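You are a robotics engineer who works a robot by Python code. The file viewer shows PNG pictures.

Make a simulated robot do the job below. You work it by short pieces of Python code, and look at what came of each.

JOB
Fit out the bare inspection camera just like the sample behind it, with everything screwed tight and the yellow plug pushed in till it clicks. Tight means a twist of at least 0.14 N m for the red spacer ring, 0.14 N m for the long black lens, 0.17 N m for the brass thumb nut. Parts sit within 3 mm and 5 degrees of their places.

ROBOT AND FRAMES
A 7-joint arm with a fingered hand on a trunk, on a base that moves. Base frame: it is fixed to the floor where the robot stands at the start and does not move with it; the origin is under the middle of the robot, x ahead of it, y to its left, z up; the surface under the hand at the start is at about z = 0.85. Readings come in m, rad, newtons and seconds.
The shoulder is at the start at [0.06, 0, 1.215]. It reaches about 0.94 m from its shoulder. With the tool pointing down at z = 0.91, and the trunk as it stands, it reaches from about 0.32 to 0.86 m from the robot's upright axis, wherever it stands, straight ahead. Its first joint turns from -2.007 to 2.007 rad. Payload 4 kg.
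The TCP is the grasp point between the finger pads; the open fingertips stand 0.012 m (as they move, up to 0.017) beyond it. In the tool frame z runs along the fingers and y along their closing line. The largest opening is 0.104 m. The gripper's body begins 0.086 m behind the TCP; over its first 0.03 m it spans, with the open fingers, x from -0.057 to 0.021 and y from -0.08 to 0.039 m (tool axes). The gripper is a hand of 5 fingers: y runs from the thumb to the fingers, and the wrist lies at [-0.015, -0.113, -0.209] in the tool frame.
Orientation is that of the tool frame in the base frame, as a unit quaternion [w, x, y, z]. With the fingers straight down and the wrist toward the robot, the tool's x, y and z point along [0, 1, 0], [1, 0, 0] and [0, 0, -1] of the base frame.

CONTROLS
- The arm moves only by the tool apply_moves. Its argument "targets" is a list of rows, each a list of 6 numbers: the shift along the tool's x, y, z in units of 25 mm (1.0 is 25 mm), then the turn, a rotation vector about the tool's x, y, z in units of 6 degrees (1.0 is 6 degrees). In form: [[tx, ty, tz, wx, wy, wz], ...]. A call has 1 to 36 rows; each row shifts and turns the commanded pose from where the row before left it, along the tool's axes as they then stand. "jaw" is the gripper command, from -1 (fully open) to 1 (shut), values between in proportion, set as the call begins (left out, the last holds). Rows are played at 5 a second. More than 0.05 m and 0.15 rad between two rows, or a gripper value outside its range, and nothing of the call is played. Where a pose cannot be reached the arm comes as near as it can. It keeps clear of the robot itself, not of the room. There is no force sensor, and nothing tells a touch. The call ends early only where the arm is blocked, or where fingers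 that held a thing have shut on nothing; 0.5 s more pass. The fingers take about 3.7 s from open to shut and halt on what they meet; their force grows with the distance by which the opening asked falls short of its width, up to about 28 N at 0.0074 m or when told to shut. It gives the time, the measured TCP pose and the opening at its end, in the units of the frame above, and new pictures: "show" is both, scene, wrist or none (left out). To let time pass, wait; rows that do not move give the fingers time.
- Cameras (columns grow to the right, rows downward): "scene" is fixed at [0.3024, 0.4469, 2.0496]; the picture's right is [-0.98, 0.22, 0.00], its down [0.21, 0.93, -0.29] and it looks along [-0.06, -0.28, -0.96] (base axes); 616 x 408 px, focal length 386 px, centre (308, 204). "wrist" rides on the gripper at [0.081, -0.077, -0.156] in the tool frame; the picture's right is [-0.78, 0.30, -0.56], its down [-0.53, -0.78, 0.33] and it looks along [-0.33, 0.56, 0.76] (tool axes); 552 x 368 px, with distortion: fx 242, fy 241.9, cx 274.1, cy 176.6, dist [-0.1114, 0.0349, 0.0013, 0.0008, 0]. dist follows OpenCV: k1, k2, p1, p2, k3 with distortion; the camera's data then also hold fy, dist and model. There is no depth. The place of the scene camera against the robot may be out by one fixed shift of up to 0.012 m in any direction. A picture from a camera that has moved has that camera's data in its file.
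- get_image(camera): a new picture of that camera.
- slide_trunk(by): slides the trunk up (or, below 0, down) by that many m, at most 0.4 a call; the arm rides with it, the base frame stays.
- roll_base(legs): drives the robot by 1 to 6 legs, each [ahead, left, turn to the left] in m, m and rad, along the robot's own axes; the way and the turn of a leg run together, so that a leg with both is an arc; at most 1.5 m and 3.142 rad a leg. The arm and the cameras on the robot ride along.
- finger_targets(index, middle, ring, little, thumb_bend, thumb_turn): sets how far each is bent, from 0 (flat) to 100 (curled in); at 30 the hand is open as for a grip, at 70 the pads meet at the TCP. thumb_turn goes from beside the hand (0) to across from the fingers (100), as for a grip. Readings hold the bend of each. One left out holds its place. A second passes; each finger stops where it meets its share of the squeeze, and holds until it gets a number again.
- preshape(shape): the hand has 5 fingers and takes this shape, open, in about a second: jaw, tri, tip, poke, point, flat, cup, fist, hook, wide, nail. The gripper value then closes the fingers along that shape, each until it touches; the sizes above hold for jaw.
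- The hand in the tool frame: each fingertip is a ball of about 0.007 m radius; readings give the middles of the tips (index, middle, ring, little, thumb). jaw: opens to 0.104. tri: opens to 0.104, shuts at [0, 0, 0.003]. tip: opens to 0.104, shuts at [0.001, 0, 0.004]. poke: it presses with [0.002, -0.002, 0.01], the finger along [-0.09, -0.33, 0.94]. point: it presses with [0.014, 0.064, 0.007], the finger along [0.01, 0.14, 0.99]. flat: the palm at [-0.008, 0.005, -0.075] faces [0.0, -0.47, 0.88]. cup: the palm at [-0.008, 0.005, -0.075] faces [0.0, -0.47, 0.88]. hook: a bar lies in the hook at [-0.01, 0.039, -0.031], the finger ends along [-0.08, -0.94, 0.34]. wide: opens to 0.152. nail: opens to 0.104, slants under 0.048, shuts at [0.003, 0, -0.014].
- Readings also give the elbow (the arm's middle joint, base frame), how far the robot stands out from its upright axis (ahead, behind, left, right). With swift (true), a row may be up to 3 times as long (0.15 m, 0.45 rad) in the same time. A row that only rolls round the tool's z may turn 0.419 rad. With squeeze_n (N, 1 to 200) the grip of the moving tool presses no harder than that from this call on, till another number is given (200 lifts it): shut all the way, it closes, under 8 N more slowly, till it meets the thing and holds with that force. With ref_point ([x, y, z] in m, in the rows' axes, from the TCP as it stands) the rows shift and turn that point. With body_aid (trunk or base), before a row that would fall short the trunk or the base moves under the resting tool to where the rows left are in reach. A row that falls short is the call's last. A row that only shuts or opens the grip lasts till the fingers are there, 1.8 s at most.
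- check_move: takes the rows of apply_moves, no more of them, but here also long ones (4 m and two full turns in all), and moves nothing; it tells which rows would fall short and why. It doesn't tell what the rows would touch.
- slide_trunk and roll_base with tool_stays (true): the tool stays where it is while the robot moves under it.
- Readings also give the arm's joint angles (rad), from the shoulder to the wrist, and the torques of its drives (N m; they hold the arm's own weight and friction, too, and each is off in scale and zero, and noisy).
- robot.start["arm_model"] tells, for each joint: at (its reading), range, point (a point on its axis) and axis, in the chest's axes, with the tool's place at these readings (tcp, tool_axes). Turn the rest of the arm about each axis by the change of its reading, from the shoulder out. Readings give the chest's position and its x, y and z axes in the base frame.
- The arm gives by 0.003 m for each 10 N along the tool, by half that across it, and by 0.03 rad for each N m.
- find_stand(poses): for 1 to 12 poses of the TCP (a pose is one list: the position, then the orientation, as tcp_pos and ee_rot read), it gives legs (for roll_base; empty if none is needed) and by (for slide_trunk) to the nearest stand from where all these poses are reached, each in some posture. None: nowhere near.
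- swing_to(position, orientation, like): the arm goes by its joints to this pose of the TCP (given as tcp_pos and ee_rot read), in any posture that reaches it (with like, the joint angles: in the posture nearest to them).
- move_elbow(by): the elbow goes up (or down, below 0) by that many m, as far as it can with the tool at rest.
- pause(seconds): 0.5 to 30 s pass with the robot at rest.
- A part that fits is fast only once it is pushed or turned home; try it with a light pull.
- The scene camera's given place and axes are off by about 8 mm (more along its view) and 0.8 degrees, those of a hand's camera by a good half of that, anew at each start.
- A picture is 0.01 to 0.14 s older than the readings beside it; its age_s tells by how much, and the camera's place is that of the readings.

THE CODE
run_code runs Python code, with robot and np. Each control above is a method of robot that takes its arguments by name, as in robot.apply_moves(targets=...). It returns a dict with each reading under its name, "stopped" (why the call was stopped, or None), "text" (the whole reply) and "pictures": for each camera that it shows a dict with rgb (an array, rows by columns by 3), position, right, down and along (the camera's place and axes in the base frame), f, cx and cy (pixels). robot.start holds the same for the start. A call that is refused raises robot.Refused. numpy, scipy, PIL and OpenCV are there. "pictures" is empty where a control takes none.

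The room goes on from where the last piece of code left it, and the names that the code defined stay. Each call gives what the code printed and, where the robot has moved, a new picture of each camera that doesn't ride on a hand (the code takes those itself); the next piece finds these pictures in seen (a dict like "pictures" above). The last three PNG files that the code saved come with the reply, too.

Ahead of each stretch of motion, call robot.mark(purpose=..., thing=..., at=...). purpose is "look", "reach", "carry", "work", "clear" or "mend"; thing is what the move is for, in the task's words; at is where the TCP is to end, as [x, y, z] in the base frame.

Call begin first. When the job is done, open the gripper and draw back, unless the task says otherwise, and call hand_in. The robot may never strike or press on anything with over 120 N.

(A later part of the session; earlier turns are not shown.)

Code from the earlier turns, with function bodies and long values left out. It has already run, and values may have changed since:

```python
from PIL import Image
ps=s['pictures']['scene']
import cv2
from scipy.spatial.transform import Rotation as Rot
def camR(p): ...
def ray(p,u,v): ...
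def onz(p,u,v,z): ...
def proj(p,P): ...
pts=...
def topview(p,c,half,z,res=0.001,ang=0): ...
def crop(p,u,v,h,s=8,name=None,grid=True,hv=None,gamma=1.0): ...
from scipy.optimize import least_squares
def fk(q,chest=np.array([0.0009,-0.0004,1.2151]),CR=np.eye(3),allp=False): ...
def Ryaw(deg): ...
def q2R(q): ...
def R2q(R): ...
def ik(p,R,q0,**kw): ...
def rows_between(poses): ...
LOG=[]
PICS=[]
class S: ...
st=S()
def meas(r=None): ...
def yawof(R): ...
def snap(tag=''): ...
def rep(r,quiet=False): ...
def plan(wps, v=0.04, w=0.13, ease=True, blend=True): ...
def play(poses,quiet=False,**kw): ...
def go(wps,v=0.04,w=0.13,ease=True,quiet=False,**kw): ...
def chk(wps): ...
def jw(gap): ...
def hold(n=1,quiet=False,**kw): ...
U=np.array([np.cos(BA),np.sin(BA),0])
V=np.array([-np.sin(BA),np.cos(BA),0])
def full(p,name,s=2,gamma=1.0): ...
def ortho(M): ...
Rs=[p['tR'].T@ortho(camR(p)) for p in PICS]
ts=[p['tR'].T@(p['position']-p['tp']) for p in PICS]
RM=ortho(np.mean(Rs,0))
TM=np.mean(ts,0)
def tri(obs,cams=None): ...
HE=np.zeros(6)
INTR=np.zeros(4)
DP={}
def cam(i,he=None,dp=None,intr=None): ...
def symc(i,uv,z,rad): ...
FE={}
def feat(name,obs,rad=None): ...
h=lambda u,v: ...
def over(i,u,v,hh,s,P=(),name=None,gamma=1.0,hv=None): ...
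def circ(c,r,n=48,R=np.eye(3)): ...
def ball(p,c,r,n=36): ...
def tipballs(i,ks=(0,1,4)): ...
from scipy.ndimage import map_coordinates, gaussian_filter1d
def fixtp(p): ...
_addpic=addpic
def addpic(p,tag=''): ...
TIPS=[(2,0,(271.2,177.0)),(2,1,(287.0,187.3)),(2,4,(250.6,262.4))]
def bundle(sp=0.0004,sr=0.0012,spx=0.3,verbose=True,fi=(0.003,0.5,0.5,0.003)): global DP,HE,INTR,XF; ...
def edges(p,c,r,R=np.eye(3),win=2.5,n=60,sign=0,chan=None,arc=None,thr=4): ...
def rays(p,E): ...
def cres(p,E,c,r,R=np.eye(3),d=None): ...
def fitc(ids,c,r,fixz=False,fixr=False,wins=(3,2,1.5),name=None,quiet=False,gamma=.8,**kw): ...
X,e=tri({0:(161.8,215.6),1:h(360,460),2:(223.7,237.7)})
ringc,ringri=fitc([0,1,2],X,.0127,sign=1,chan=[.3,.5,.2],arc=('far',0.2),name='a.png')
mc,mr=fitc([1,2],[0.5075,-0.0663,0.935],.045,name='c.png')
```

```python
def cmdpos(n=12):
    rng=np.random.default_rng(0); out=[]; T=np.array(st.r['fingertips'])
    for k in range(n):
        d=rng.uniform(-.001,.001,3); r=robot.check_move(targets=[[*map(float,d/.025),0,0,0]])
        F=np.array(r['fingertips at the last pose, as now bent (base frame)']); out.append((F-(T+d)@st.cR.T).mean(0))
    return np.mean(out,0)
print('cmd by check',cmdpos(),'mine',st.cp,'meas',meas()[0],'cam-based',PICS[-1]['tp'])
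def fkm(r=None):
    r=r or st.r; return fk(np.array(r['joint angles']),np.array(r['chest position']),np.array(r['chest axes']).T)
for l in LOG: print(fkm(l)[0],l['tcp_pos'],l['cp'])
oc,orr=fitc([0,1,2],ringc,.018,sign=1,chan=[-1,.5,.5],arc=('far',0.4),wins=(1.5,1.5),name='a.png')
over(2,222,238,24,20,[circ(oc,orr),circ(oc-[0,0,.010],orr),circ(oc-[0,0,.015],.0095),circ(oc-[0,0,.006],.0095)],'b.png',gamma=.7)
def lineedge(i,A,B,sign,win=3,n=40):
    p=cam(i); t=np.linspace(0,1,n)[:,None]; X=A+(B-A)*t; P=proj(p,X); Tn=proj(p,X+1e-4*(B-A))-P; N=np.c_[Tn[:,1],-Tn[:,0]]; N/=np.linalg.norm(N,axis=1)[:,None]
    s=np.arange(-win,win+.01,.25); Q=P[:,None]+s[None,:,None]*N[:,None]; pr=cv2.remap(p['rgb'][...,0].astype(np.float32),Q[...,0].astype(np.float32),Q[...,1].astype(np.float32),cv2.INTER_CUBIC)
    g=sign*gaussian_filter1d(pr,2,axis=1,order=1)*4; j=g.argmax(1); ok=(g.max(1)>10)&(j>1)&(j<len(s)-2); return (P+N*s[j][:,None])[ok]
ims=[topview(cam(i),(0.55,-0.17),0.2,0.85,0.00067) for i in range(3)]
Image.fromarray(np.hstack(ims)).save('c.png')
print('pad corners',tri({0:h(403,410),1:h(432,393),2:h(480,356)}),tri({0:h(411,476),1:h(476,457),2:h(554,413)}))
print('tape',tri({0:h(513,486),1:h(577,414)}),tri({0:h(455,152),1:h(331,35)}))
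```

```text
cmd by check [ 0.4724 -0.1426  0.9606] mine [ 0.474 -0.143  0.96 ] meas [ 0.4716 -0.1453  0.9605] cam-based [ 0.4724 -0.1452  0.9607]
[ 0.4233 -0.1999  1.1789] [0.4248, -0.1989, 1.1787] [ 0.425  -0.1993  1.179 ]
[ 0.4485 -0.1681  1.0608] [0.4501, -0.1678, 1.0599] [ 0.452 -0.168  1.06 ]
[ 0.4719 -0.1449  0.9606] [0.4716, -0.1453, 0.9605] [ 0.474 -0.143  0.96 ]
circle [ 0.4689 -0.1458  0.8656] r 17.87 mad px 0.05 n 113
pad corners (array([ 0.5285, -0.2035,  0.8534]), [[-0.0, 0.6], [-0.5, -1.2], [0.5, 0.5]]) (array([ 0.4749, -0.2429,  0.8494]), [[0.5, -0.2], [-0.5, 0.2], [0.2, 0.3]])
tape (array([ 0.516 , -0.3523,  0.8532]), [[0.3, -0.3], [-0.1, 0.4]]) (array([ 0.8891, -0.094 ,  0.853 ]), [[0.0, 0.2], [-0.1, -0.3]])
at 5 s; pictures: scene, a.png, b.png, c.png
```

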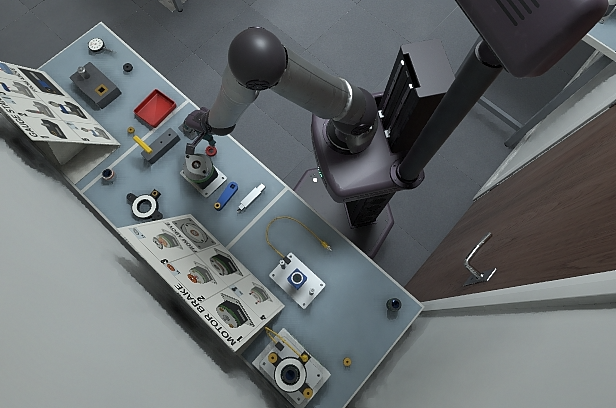

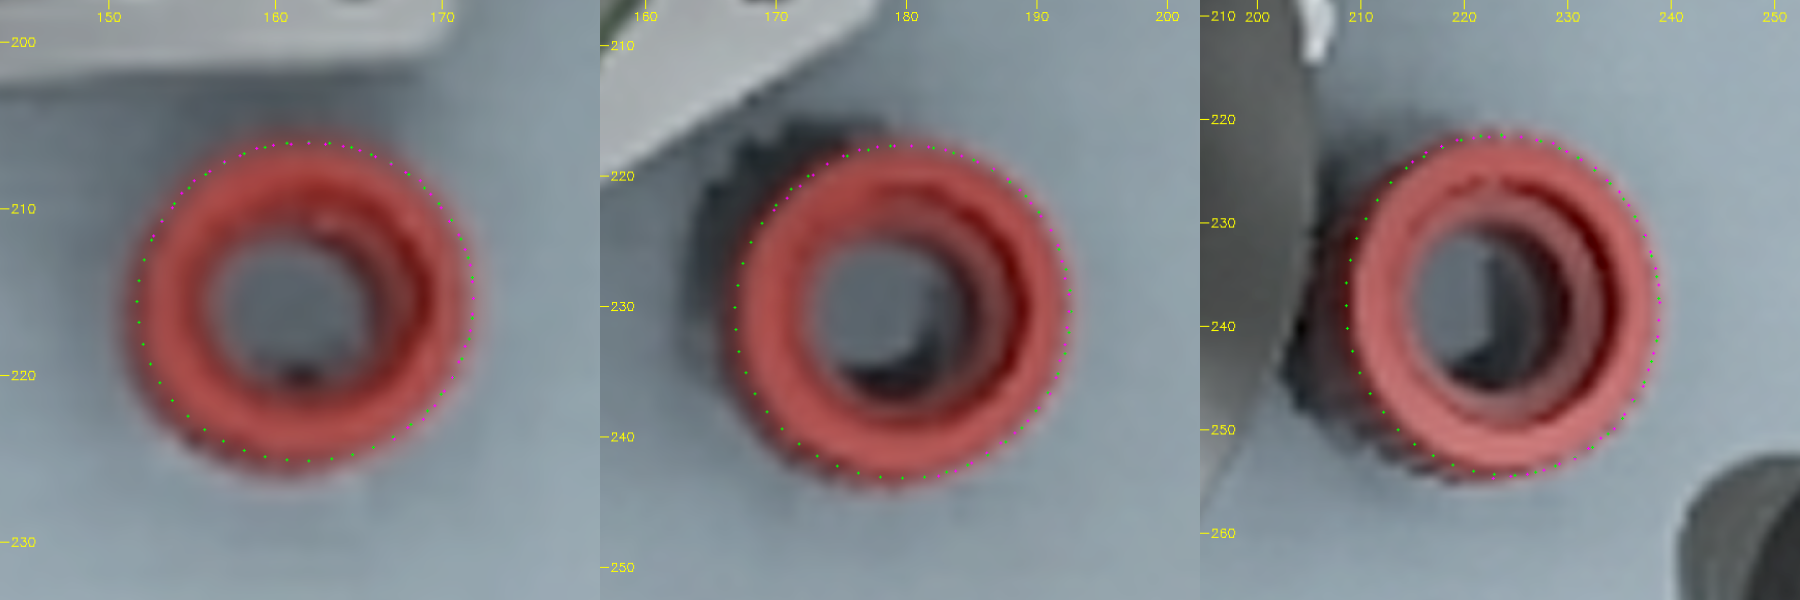

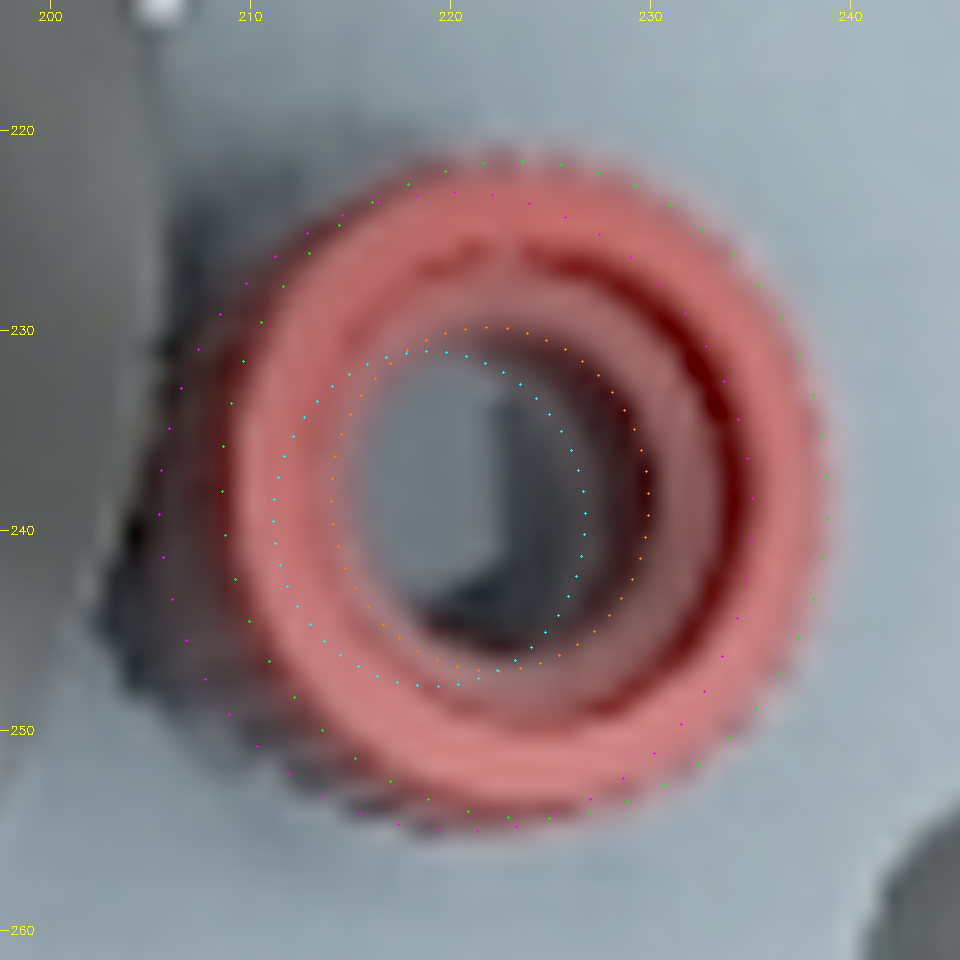

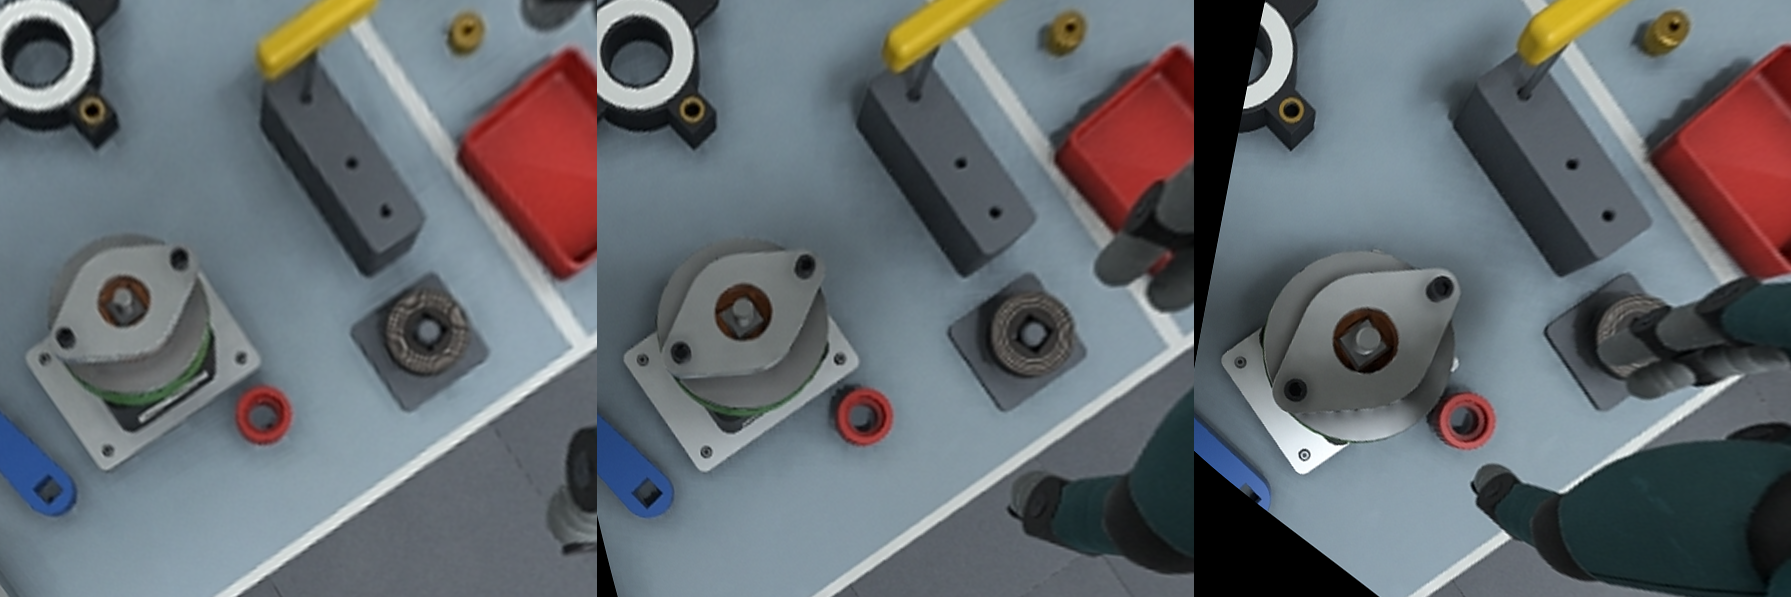

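```python
robot.mark(purpose='reach',thing='red spacer ring',at=[0.469,-0.146,0.865])
go([([0.4705,-0.1455,0.885],Ryaw(-40))],v=0.025,jaw=jw(0.052)); p3=snap('ring3')
print('cam-based',p3['tp'],'cmd by check',cmdpos(6))
RAD={'ms1':.006,'ms2':.006,'ms3':.006,'mt1':.007,'mt2':.007,'h1':.007,'h2':.007,'sock':.01,'earR':.007,'earL':.007,'nutA':.006,'gsq':.014}
def track(i,names):
    for n in names:
        X=tri(FE[n])[0]; uv=proj(cam(i),X)[0]
        if 8<uv[0]<544 and 8<uv[1]<360:
            o=symc(i,uv,X[2],RAD[n]); print(n,uv.round(1),(o-uv).round(1)); FE[n][i]=o
over(3,276,184,276,2,[np.array(list(XF.values())),circ(oc,orr),tipballs(3)],'a.png',hv=184);
```

```text
t 6.7 p [ 0.4679 -0.1466  0.8855] yaw -39.9 dp(mm) [-2.6 -1.1  0.5] dR(mrad) [1.  2.7 1. ] gap 0.0515 bend [50.0, 50.0, 95.0, 96.0, 50.0, 100.0] tq [-0.55, -15.39, -0.37, -2.66, -0.01, -0.78, -0.01] 
pic 3 ring3
cam-based [ 0.4669 -0.1476  0.8841] cmd by check [ 0.4689 -0.1449  0.8854]
at 7 s; pictures: scene, a.png
```

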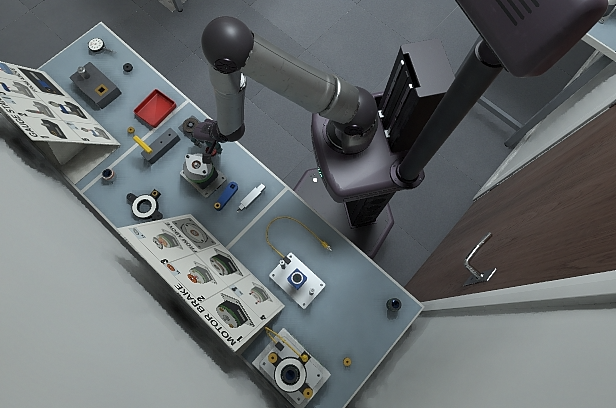

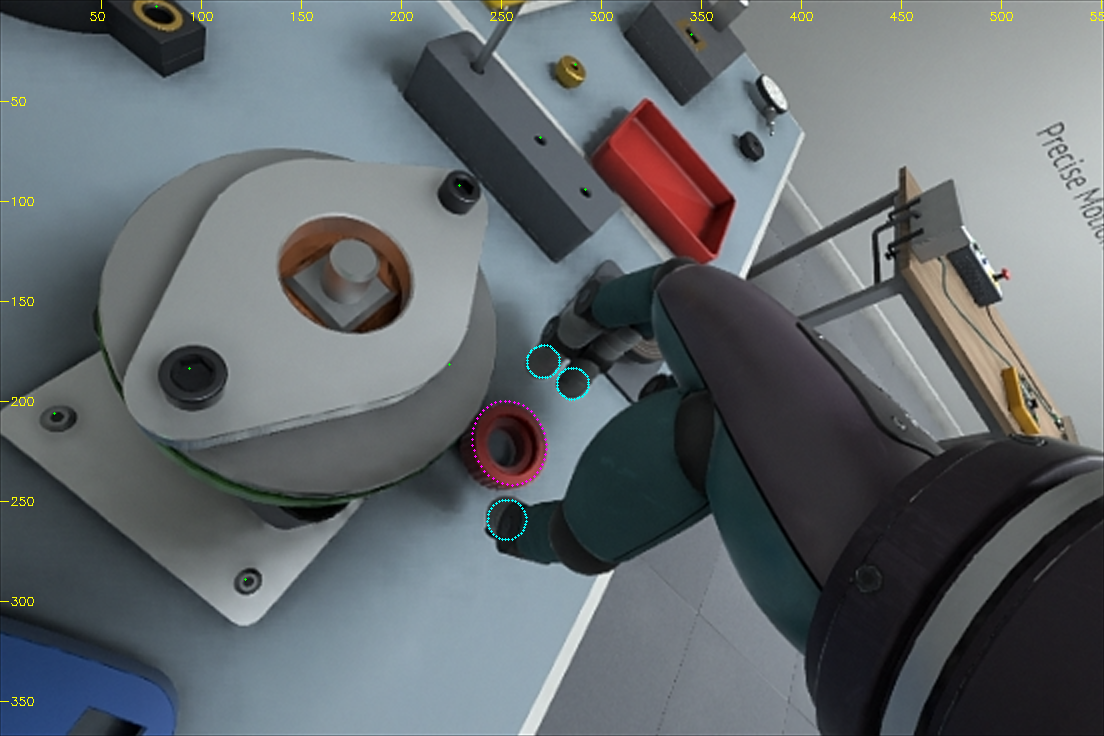

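```python
track(3,['ms1','ms2','mt1','mt2','h1','h2','nutA','gsq'])
TIPS+=[(0,4,(241.0,294.6))]
bundle(sp=.0008,sr=.003)
for i in range(4):
    p=PICS[i]; print(i,'BA',cam(i)['tp'],'read',p['tp_read'],'camb',p['tp'],'Rread-Rcam',(Rot.from_matrix(p['tR']@RM@ortho(camR(p)).T).as_rotvec()*1e3).round(1),p['tR'].T@(p['position']-p['tp_read']))
oc,orr=fitc([0,1,2,3],ringc,.018,sign=1,chan=[-1,.5,.5],arc=('far',0.4),wins=(2,1.5),name='a.png')
c=cam(3); print('ring in tool',c['tR'].T@(oc-c['tp'])); print(st.r['fingertips'])
```

```text
ms1 [ 26.6 206.1] [4.7 1.5]
ms2 [122.4 289.2] [1.1 1. ]
mt1 [ 94.1 183.9] [1.7 4.3]
mt2 [229.4  91.9] [1.6 1.6]
h1 [269.7  68.3] [-0.7 -0.9]
h2 [292.2  94.3] [-1.2 -0.9]
nutA [287.1  32. ] [-0.3 -0.7]
gsq [345.2  16.6] [0.3 0.8]
  big 3 ms1 [-1.   0.2]
  big 3 h1 [0.5 0.7]
  big 3 h2 [0.6 0.7]
  big 3 gsq [-0.4 -0.8]
rms px 0.3147510856940843
 tip 2 0 [ 0.3 -0.1] tip 2 1 [-0.   0.4] tip 2 4 [-0.1 -0.3] tip 0 4 [0.  0.1]
HE [-2.3  0.6 -1.3  4.1 -7.1  4.4] +- [0.8 0.9 1.2 3.9 3.8 5.1] intr [-0.0004  0.0034 -0.0644  0.0012]
 dp 0 [-0.2 -0.  -0.  -0.6  1.5  2.9]
 dp 1 [-0.2 -0.4 -0.1 -1.3 -2.   0.2]
 dp 2 [ 0.3  0.1 -0.2 -1.8 -0.5  0.3]
 dp 3 [ 0.1  0.3  0.4  2.8  2.  -3.4]
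  ms1 [ 0.5072 -0.0024  0.8541] [1.1 1.  3. ]
  ms2 [ 0.4461 -0.044   0.856 ] [0.8 0.9 2.3]
  ms3 [ 0.5079 -0.132   0.856 ] [1.4 1.1 4.4]
  mt1 [ 0.4866 -0.0365  0.9499] [0.8 0.8 2. ]
  mt2 [ 0.5282 -0.0967  0.9521] [0.8 0.8 1.5]
  h1 [ 0.6213 -0.2002  0.8827] [1.2 1.4 1.9]
  h2 [ 0.5918 -0.2218  0.8818] [1.1 1.4 1.9]
  sock [ 0.6639 -0.0352  0.8664] [3.1 1.3 4.5]
  earR [ 0.7385 -0.0406  0.8679] [4.3 1.7 4.6]
  earL [0.6567 0.0397 0.8731] [10.   4.8 14.5]
  nutA [ 0.7215 -0.28    0.8618] [2.1 2.1 2.4]
  gsq [ 0.8012 -0.4445  0.8813] [4.  4.5 3.4]
0 BA [ 0.4246 -0.1995  1.1786] read [ 0.425  -0.1993  1.179 ] camb [ 0.4248 -0.1995  1.1786] Rread-Rcam [-1.4 -0.9  0.8] [ 0.0815 -0.0783 -0.156 ]
1 BA [ 0.4495 -0.1685  1.0599] read [ 0.4501 -0.1678  1.0599] camb [ 0.4497 -0.1681  1.0601] Rread-Rcam [1.  0.2 0.7] [ 0.0816 -0.0786 -0.1563]
2 BA [ 0.4727 -0.1451  0.9605] read [ 0.4716 -0.1453  0.9605] camb [ 0.4724 -0.1452  0.9607] Rread-Rcam [ 0.5 -0.2 -1.5] [ 0.0825 -0.078  -0.1563]
3 BA [ 0.467  -0.1473  0.8845] read [ 0.4679 -0.1466  0.8855] camb [ 0.4669 -0.1476  0.8841] Rread-Rcam [ 3.7  0.7 -2.3] [ 0.0806 -0.079  -0.1544]
circle [ 0.4688 -0.1471  0.8638] r 18.00 mad px 0.10 n 152
ring in tool [0.0014 0.0013 0.0207]
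[[0.0085, 0.0335, 0.0034], [-0.009, 0.0331, 0.0043], [-0.0258, -0.0076, -0.054], [-0.0361, -0.0076, -0.0615], [0.0001, -0.0339, 0.0025]]
at 7 s; pictures: a.png
```

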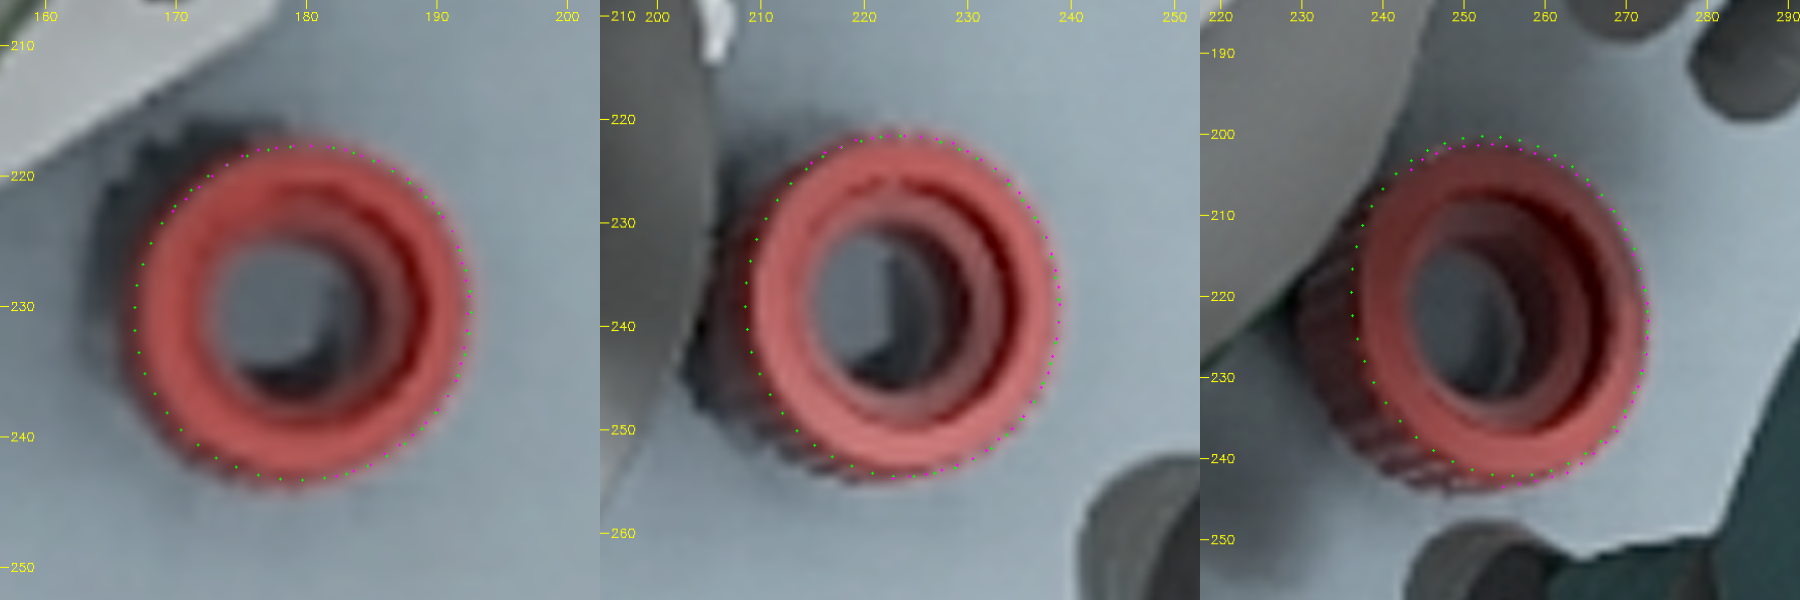

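```python
go([(st.cp+st.cR@np.array([0.0013,0.0005,0.0208]),st.cR)],v=0.012)
hold(1,jaw=1,squeeze_n=12); print(st.r['fingertips'])
p4=snap('ring gripped')
over(4,262,215,60,8,[tipballs(4)],'a.png',gamma=.6);
```

```text
t 7.9 p [ 0.4689 -0.1454  0.8632] yaw -39.9 dp(mm) [-2.8 -0.6 -1. ] dR(mrad) [0.1 4.5 1. ] gap 0.0515 bend [50.0, 50.0, 95.0, 96.0, 50.0, 100.0] tq [0.01, -15.85, -0.02, -2.09, -0.09, -0.97, 0.04] 
t 10.0 p [ 0.4687 -0.1451  0.8635] yaw -39.9 dp(mm) [-3.  -0.3 -0.7] dR(mrad) [1.  2.7 1. ] gap 0.0274 bend [59.0, 60.0, 100.0, 100.0, 59.0, 100.0] tq [-0.02, -15.72, -0.03, -2.02, -0.1, -0.88, -0.01] 
[[0.0094, 0.0205, 0.0036], [-0.0087, 0.0196, 0.0041], [-0.0247, -0.0062, -0.062], [-0.0349, -0.0068, -0.0676], [0.0, -0.0229, 0.0037]]
pic 4 ring gripped
at 10 s; pictures: scene, a.png
```

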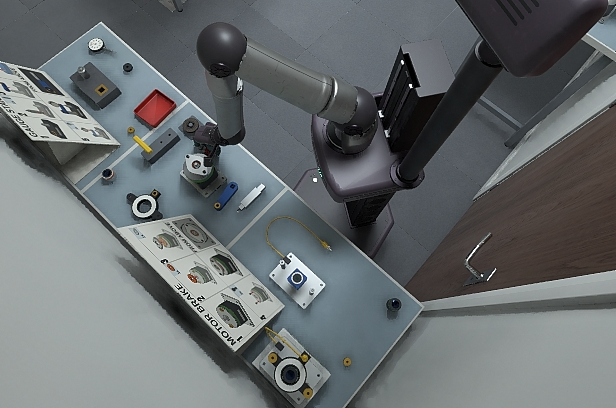

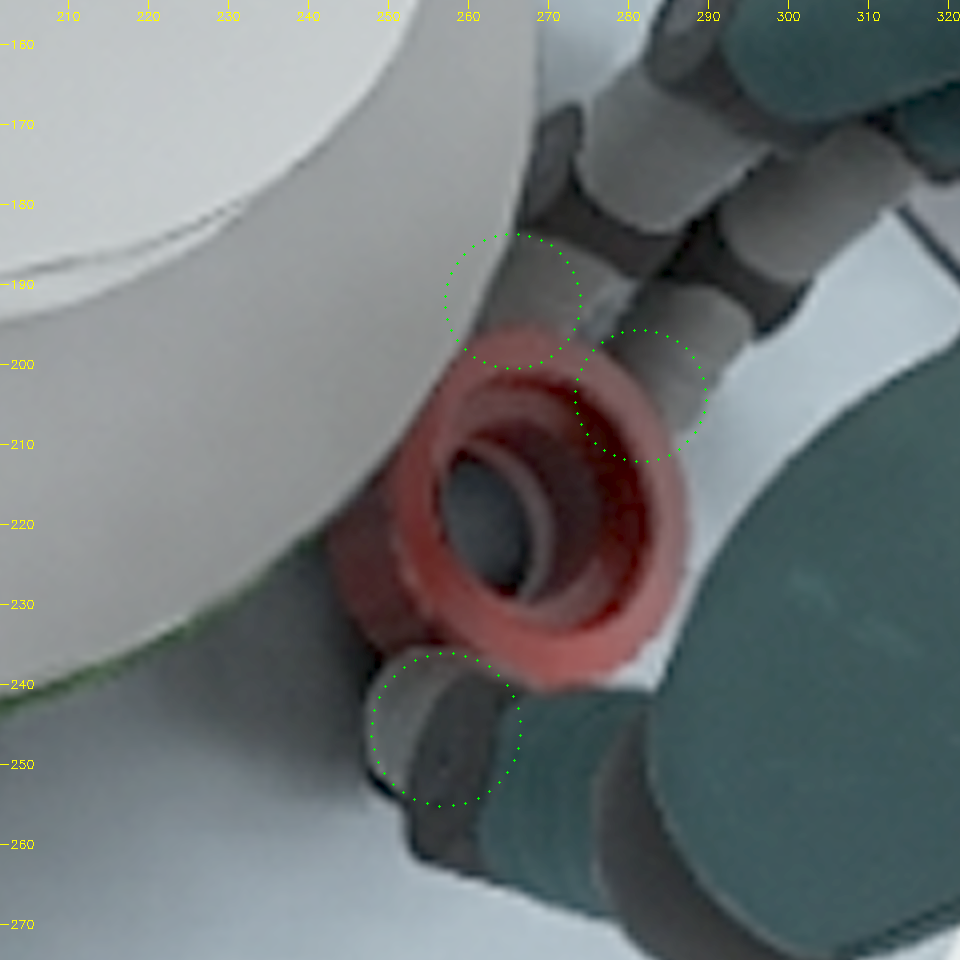

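```python
t3=lambda u,v:(u/3-.333,v/3-.333)
SC=[(XF['ms1'],t3(619,583)),(XF['ms2'],t3(670,534)),(XF['mt1'],t3(613,516)),(XF['mt2'],t3(564,468)),(XF['h1'],t3(484,427)),(XF['h2'],t3(508,405)),(XF['sock'],t3(464,579)),(XF['nutA'],t3(393,389)),(oc,t3(633,451)),(XF['gsq'],t3(304,270))]
def scal():
    def mk(x):
        p=dict(ps); R=Rot.from_rotvec(x[3:]).as_matrix()@ortho(camR(ps)); p.update(position=ps['position']+x[:3],right=R[:,0],down=R[:,1],along=R[:,2]); return p
    s=least_squares(lambda x:np.r_[(proj(mk(x),np.array([a for a,b in SC]))-np.array([b for a,b in SC])).ravel()/.4,x[:3]/.012,x[3:]/.014],np.zeros(6),loss='soft_l1'); print(s.x,(s.fun[:-6]*.4).round(1)); return mk(s.x)
psc=scal()
for k,z in (('cam',.91),('post1',.93),('post2',.93),('lens',.88),('nutB',.862),('plug',.857),('sample',.98),('light',.87)): print(k,onz(psc,*t3(*pts[k]),z))
robot.mark(purpose='carry',thing='red spacer ring',at=[0.28,0.34,0.92])
go([(st.cp+[-0.006,-0.004,0.135],st.cR),([0.33,0.14,1.05],Ryaw(55))]); p5=snap('carry1')
full(p5,'a.png',3);
```

```text
[-0.009   0.0135 -0.0058 -0.0075  0.0192  0.0033] [ 0.1 -0.5 -0.2  0.2 -0.1 -0.1 -0.3  0.4 -0.   0.1  0.3  0.1  0.6 -0.   0.   0.2  0.1  0.1 -0.3 -0.5]
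cam [0.2784 0.3315 0.91  ]
post1 [0.3091 0.2833 0.93  ]
post2 [0.246  0.3791 0.93  ]
lens [0.0178 0.4646 0.88  ]
nutB [0.1871 0.5871 0.862 ]
plug [0.168  0.2445 0.857 ]
sample [0.3472 0.5723 0.98  ]
light [0.7006 0.0026 0.87  ]
t 14.3 p [0.3291 0.1396 1.0523] yaw 55.1 dp(mm) [-0.9 -0.4  2.3] dR(mrad) [-2.5 -1.3  1.5] gap 0.0281 bend [60.0, 61.0, 100.0, 100.0, 58.0, 100.0] tq [-0.51, -5.32, 2.89, -4.71, -0.02, -0.86, 0.01] 
pic 5 carry1
at 14 s; pictures: scene, a.png
```

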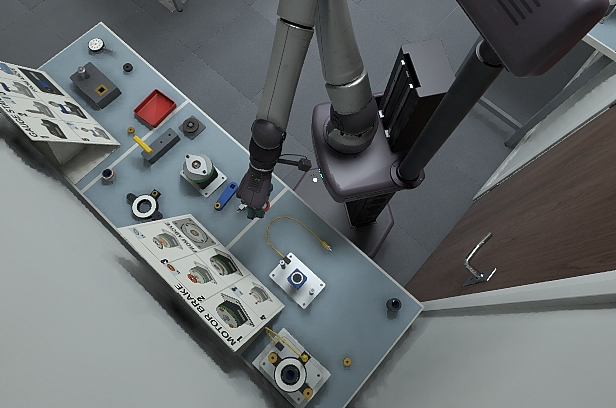

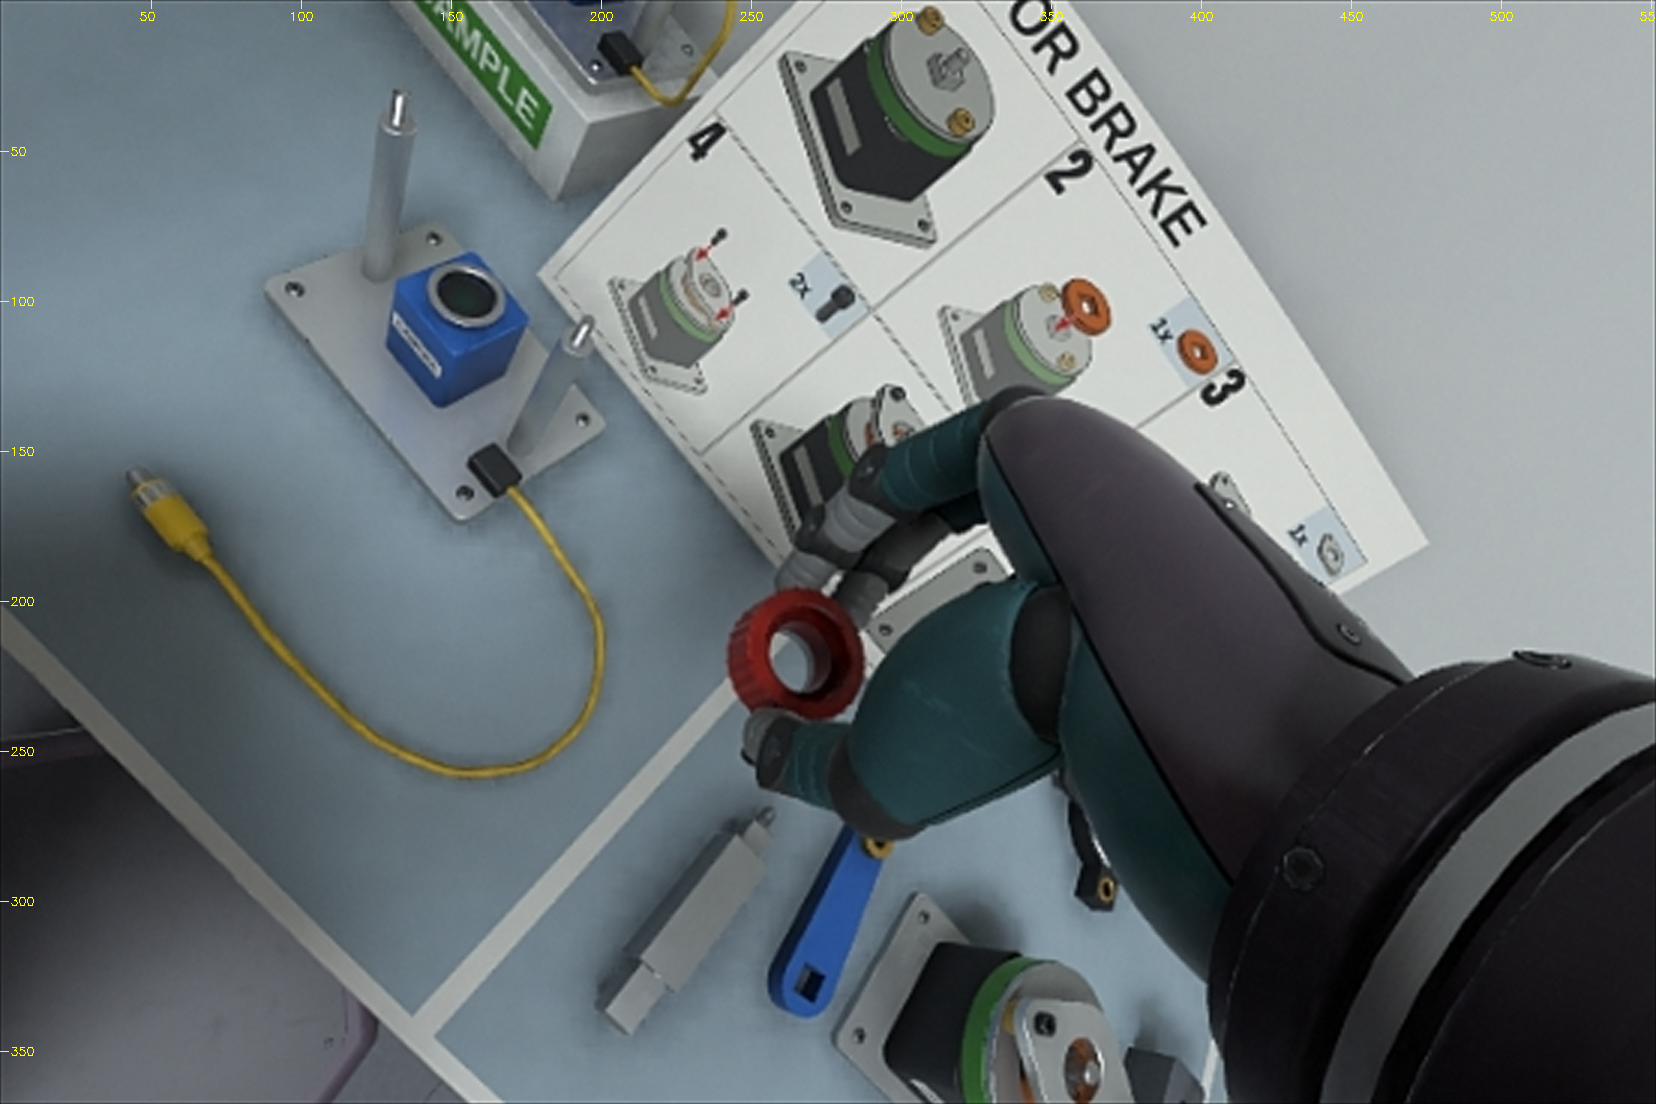

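```python
def tri2(lst):
    A=np.zeros((3,3));b=np.zeros(3)
    for p,uv in lst:
        d=ray(p,*uv); M=np.eye(3)-np.outer(d,d); A+=M; b+=M@p['position']
    X=np.linalg.solve(A,b); return X,[(proj(p,X)[0]-uv).round(1).tolist() for p,uv in lst]
c5=cam(5)
for n,a,b in (('cam',(466,296),(891,834)),('postR',(588,319),(846,786)),('postL',(399,94),(937,871)),('s1',(294,288),(965,855)),('s2',(433,238),(912,913)),('s3',(583,419),(819,826)),('s4',(464,493),(872,769)),('cardBL',(537,274),(853,918)),('cardTR',(1429,545),(352,686))):
    X,e=tri2([(c5,t3(*a)),(psc,t3(*b))]); print(n,X,e,'u,v',(X@U).round(3),(X@V).round(3))
def vcam(p,R):
    o=dict(cam(5)); Rc=R@Rot.from_rotvec(HE[3:]).as_matrix()@RM; o.update(position=np.array(p)+R@(TM+HE[:3]),right=Rc[:,0],down=Rc[:,1],along=Rc[:,2]); return o
for p,y in (([.28,.27,1.0],95),([.28,.27,1.0],110),([.275,.30,.99],110),([.279,.332,.98],130),([.279,.332,.98],160),([.279,.332,.92],100)):
    print(p,y,proj(vcam(p,Ryaw(y)),np.array([[.347,.572,.95],[.347,.572,1.03],[.279,.332,.905],[.018,.465,.88],[.187,.587,.86]])).round().tolist())
```

```text
cam [0.2791 0.3315 0.9194] [[-0.6, -0.2], [-0.3, -0.0]] u,v 0.418 0.114
postR [0.3112 0.2865 0.9789] [[-0.8, -0.3], [-0.3, -0.1]] u,v 0.419 0.058
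postL [0.2462 0.3793 0.9762] [[-0.7, -0.3], [-0.3, 0.0]] u,v 0.418 0.172
s1 [0.2114 0.3616 0.8649] [[-1.4, -0.3], [-0.6, 0.1]] u,v 0.38 0.177
s2 [0.2744 0.4049 0.8645] [[-0.6, -0.2], [-0.3, 0.0]] u,v 0.456 0.177
s3 [0.3467 0.3021 0.8659] [[-0.1, -0.0], [-0.0, -0.0]] u,v 0.457 0.051
s4 [0.2833 0.2575 0.8687] [[-0.3, -0.1], [-0.2, -0.0]] u,v 0.379 0.05
cardBL [0.3313 0.3969 0.859 ] [[0.0, 0.0], [0.0, 0.0]] u,v 0.498 0.138
cardTR [0.6853 0.1423 1.1149] [[-0.0, -0.0], [-0.0, -0.0]] u,v 0.644 -0.273
[0.28, 0.27, 1.0] 95 [[346.0, 103.0], [385.0, 75.0], [245.0, 191.0], [136.0, 16.0], [255.0, 67.0]]
[0.28, 0.27, 1.0] 110 [[370.0, 140.0], [412.0, 118.0], [255.0, 200.0], [194.0, 30.0], [289.0, 94.0]]
[0.275, 0.3, 0.99] 110 [[372.0, 148.0], [418.0, 126.0], [246.0, 217.0], [183.0, 30.0], [286.0, 98.0]]
[0.279, 0.332, 0.98] 130 [[392.0, 205.0], [447.0, 190.0], [230.0, 232.0], [231.0, 48.0], [315.0, 136.0]]
[0.279, 0.332, 0.98] 160 [[406.0, 297.0], [475.0, 299.0], [230.0, 232.0], [303.0, 99.0], [350.0, 202.0]]
[0.279, 0.332, 0.92] 100 [[391.0, 109.0], [450.0, 75.0], [259.0, 222.0], [130.0, -25.0], [278.0, 60.0]]
at 14 s; pictures: none, as the robot has not moved
```

```python
go([([0.285,0.275,1.012],Ryaw(86))]); p6=snap('carry2')
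full(p6,'a.png',3); crop(p6,345,65,65,9,'b.png',gamma=.8);
```

```text
t 16.8 p [0.2839 0.2753 1.0132] yaw 85.6 dp(mm) [-1.1  0.3  1.2] dR(mrad) [ 0.2  6.  -6.2] gap 0.0271 bend [60.0, 60.0, 100.0, 100.0, 58.0, 100.0] tq [0.48, -9.38, 4.41, -3.7, -0.11, -0.82, -0.01] 
pic 6 carry2
at 17 s; pictures: scene, a.png, b.png
```

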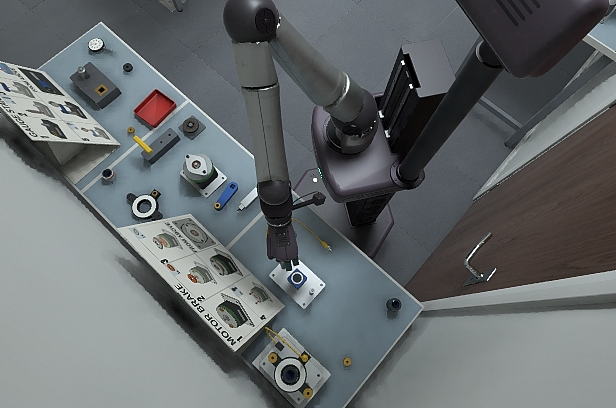

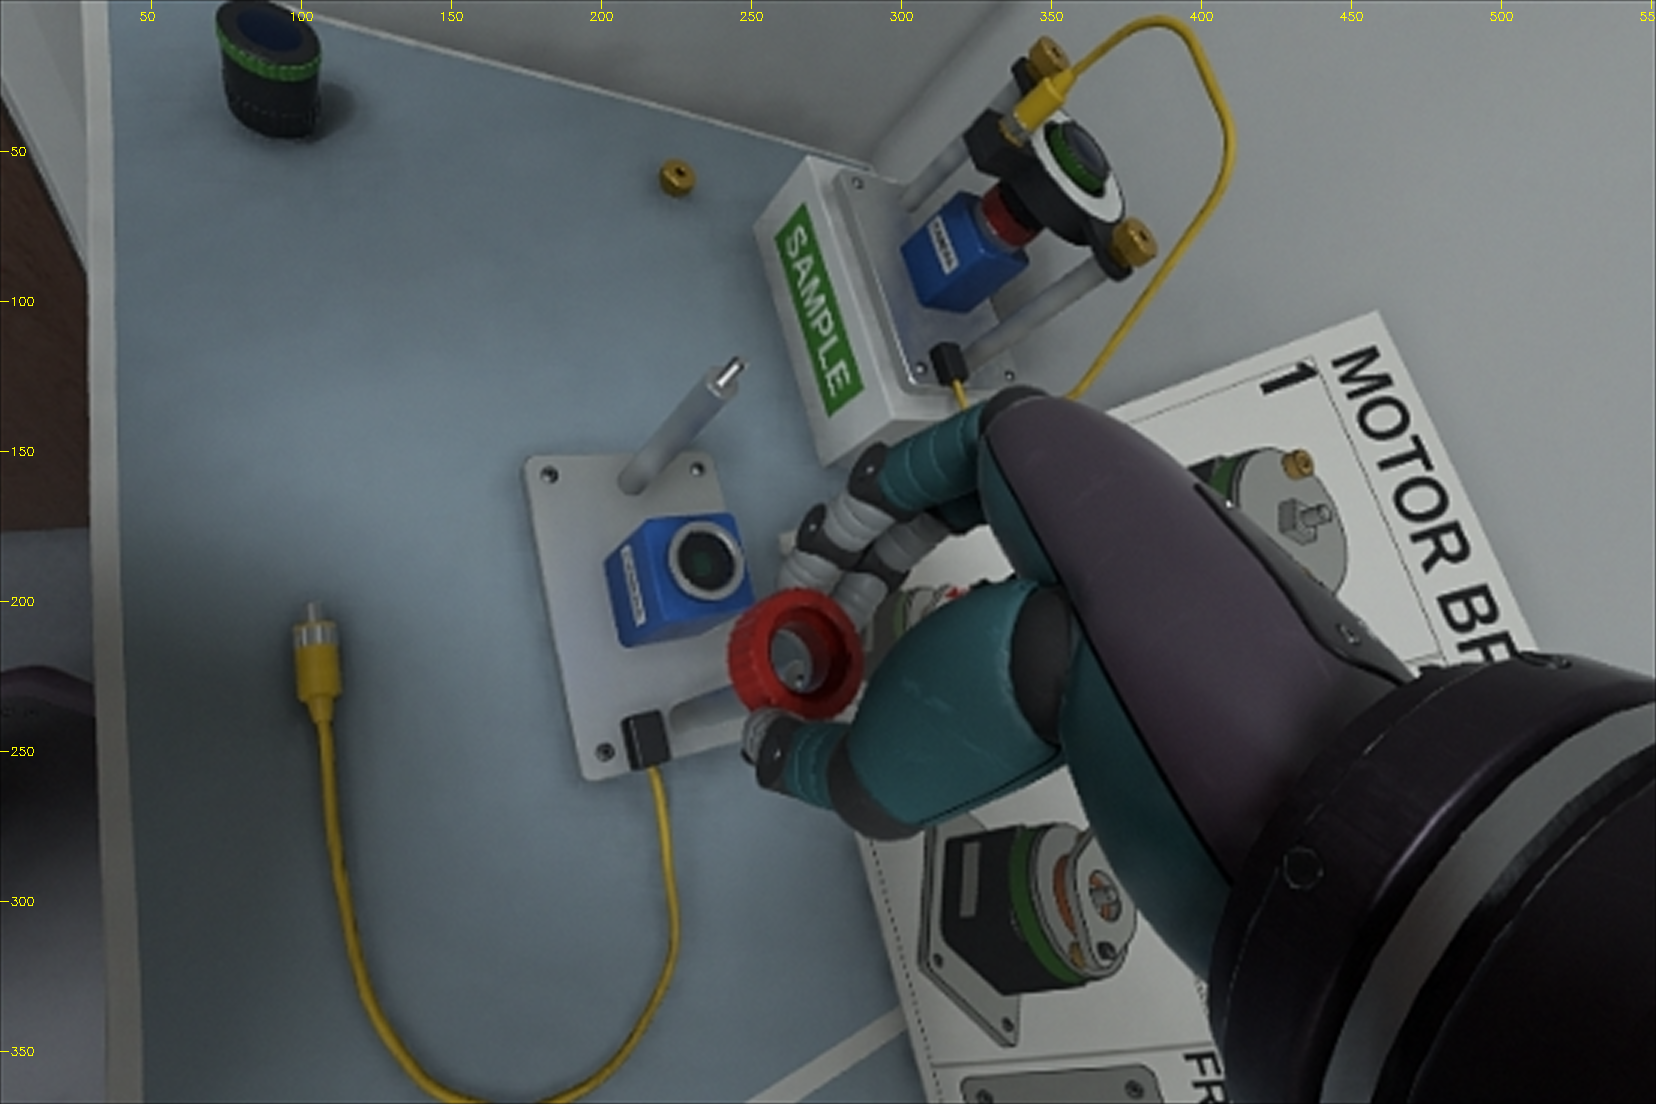

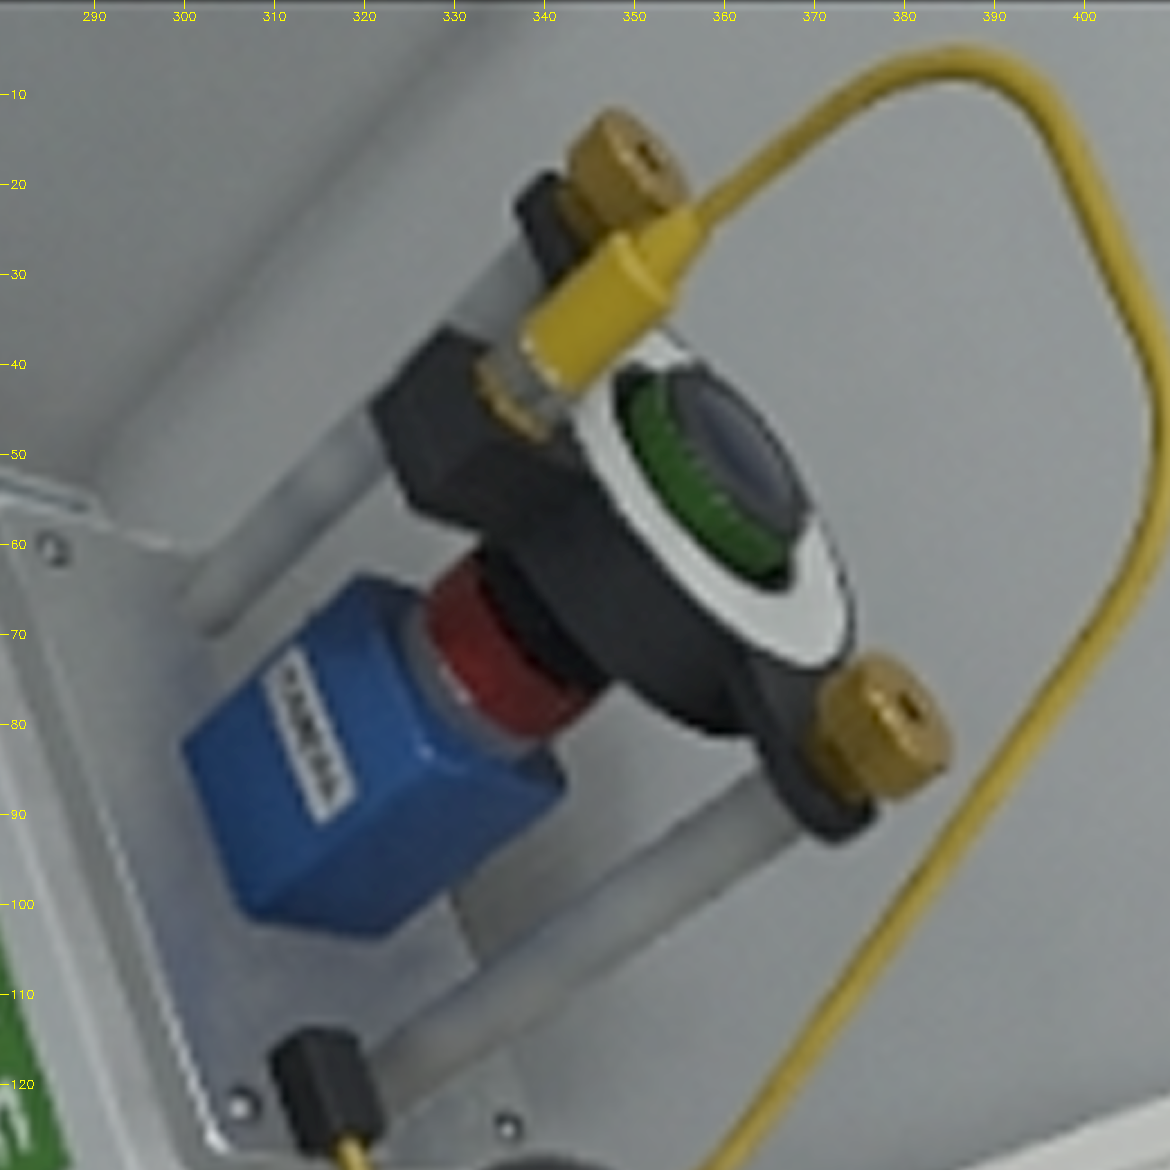

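```python
for n in ('s1','s2','s3','s4'): RAD[n]=.0055
feat('s1',{5:t3(294,288),6:t3(549,473)},.0055);feat('s2',{5:t3(433,238),6:t3(697,468)},.0055);feat('s4',{5:t3(464,493),6:t3(604,751)},.0055)
feat('cardTL',{6:t3(1378,311),5:t3(1378,311)}); del FE['cardTL']
feat('cn1',{5:t3(931,18),6:t3(1300,463)})
for n in ('ms1','mt1','mt2','h1','h2','gsq'): FE[n].pop(3,None)
track(5,['ms1','ms2'])
X,e=tri({5:t3(466,296),6:t3(706,561)});print(X,e)
mo,mor=fitc([5,6],X,.017,sign=-1,chan=[1,0,0],arc=('far',0.3),name='a.png')
mi,mir=fitc([5,6],X,.013,sign=1,name='b.png')
over(6,290,190,70,8,[tipballs(6)],'c.png',gamma=.7);
```

```text
s1 [0.2123 0.3789 0.8398] [[-0.5, 0.1], [0.5, 0.0]]
s2 [0.2804 0.4291 0.8363] [[-0.1, 0.1], [0.1, -0.0]]
s4 [0.2878 0.2662 0.8474] [[-0.4, 0.2], [0.5, -0.0]]
cardTL [0.0898 0.0799 1.2139] [[-31.1, 14.1], [44.5, -23.5]]
cn1 [0.4683 0.4373 1.0647] [[0.3, -0.6], [-0.5, 0.5]]
ms1 [306.  308.4] [-1.   1.4]
ms2 [284.  348.6] [-0.5  0.9]
[0.2836 0.3452 0.8999] [[-0.0, 0.0], [0.0, -0.0]]
circle [0.2841 0.3467 0.8985] r 17.94 mad px 0.16 n 72
circle [0.2831 0.344  0.903 ] r 13.23 mad px 0.19 n 120
at 17 s; pictures: a.png, b.png, c.png
```

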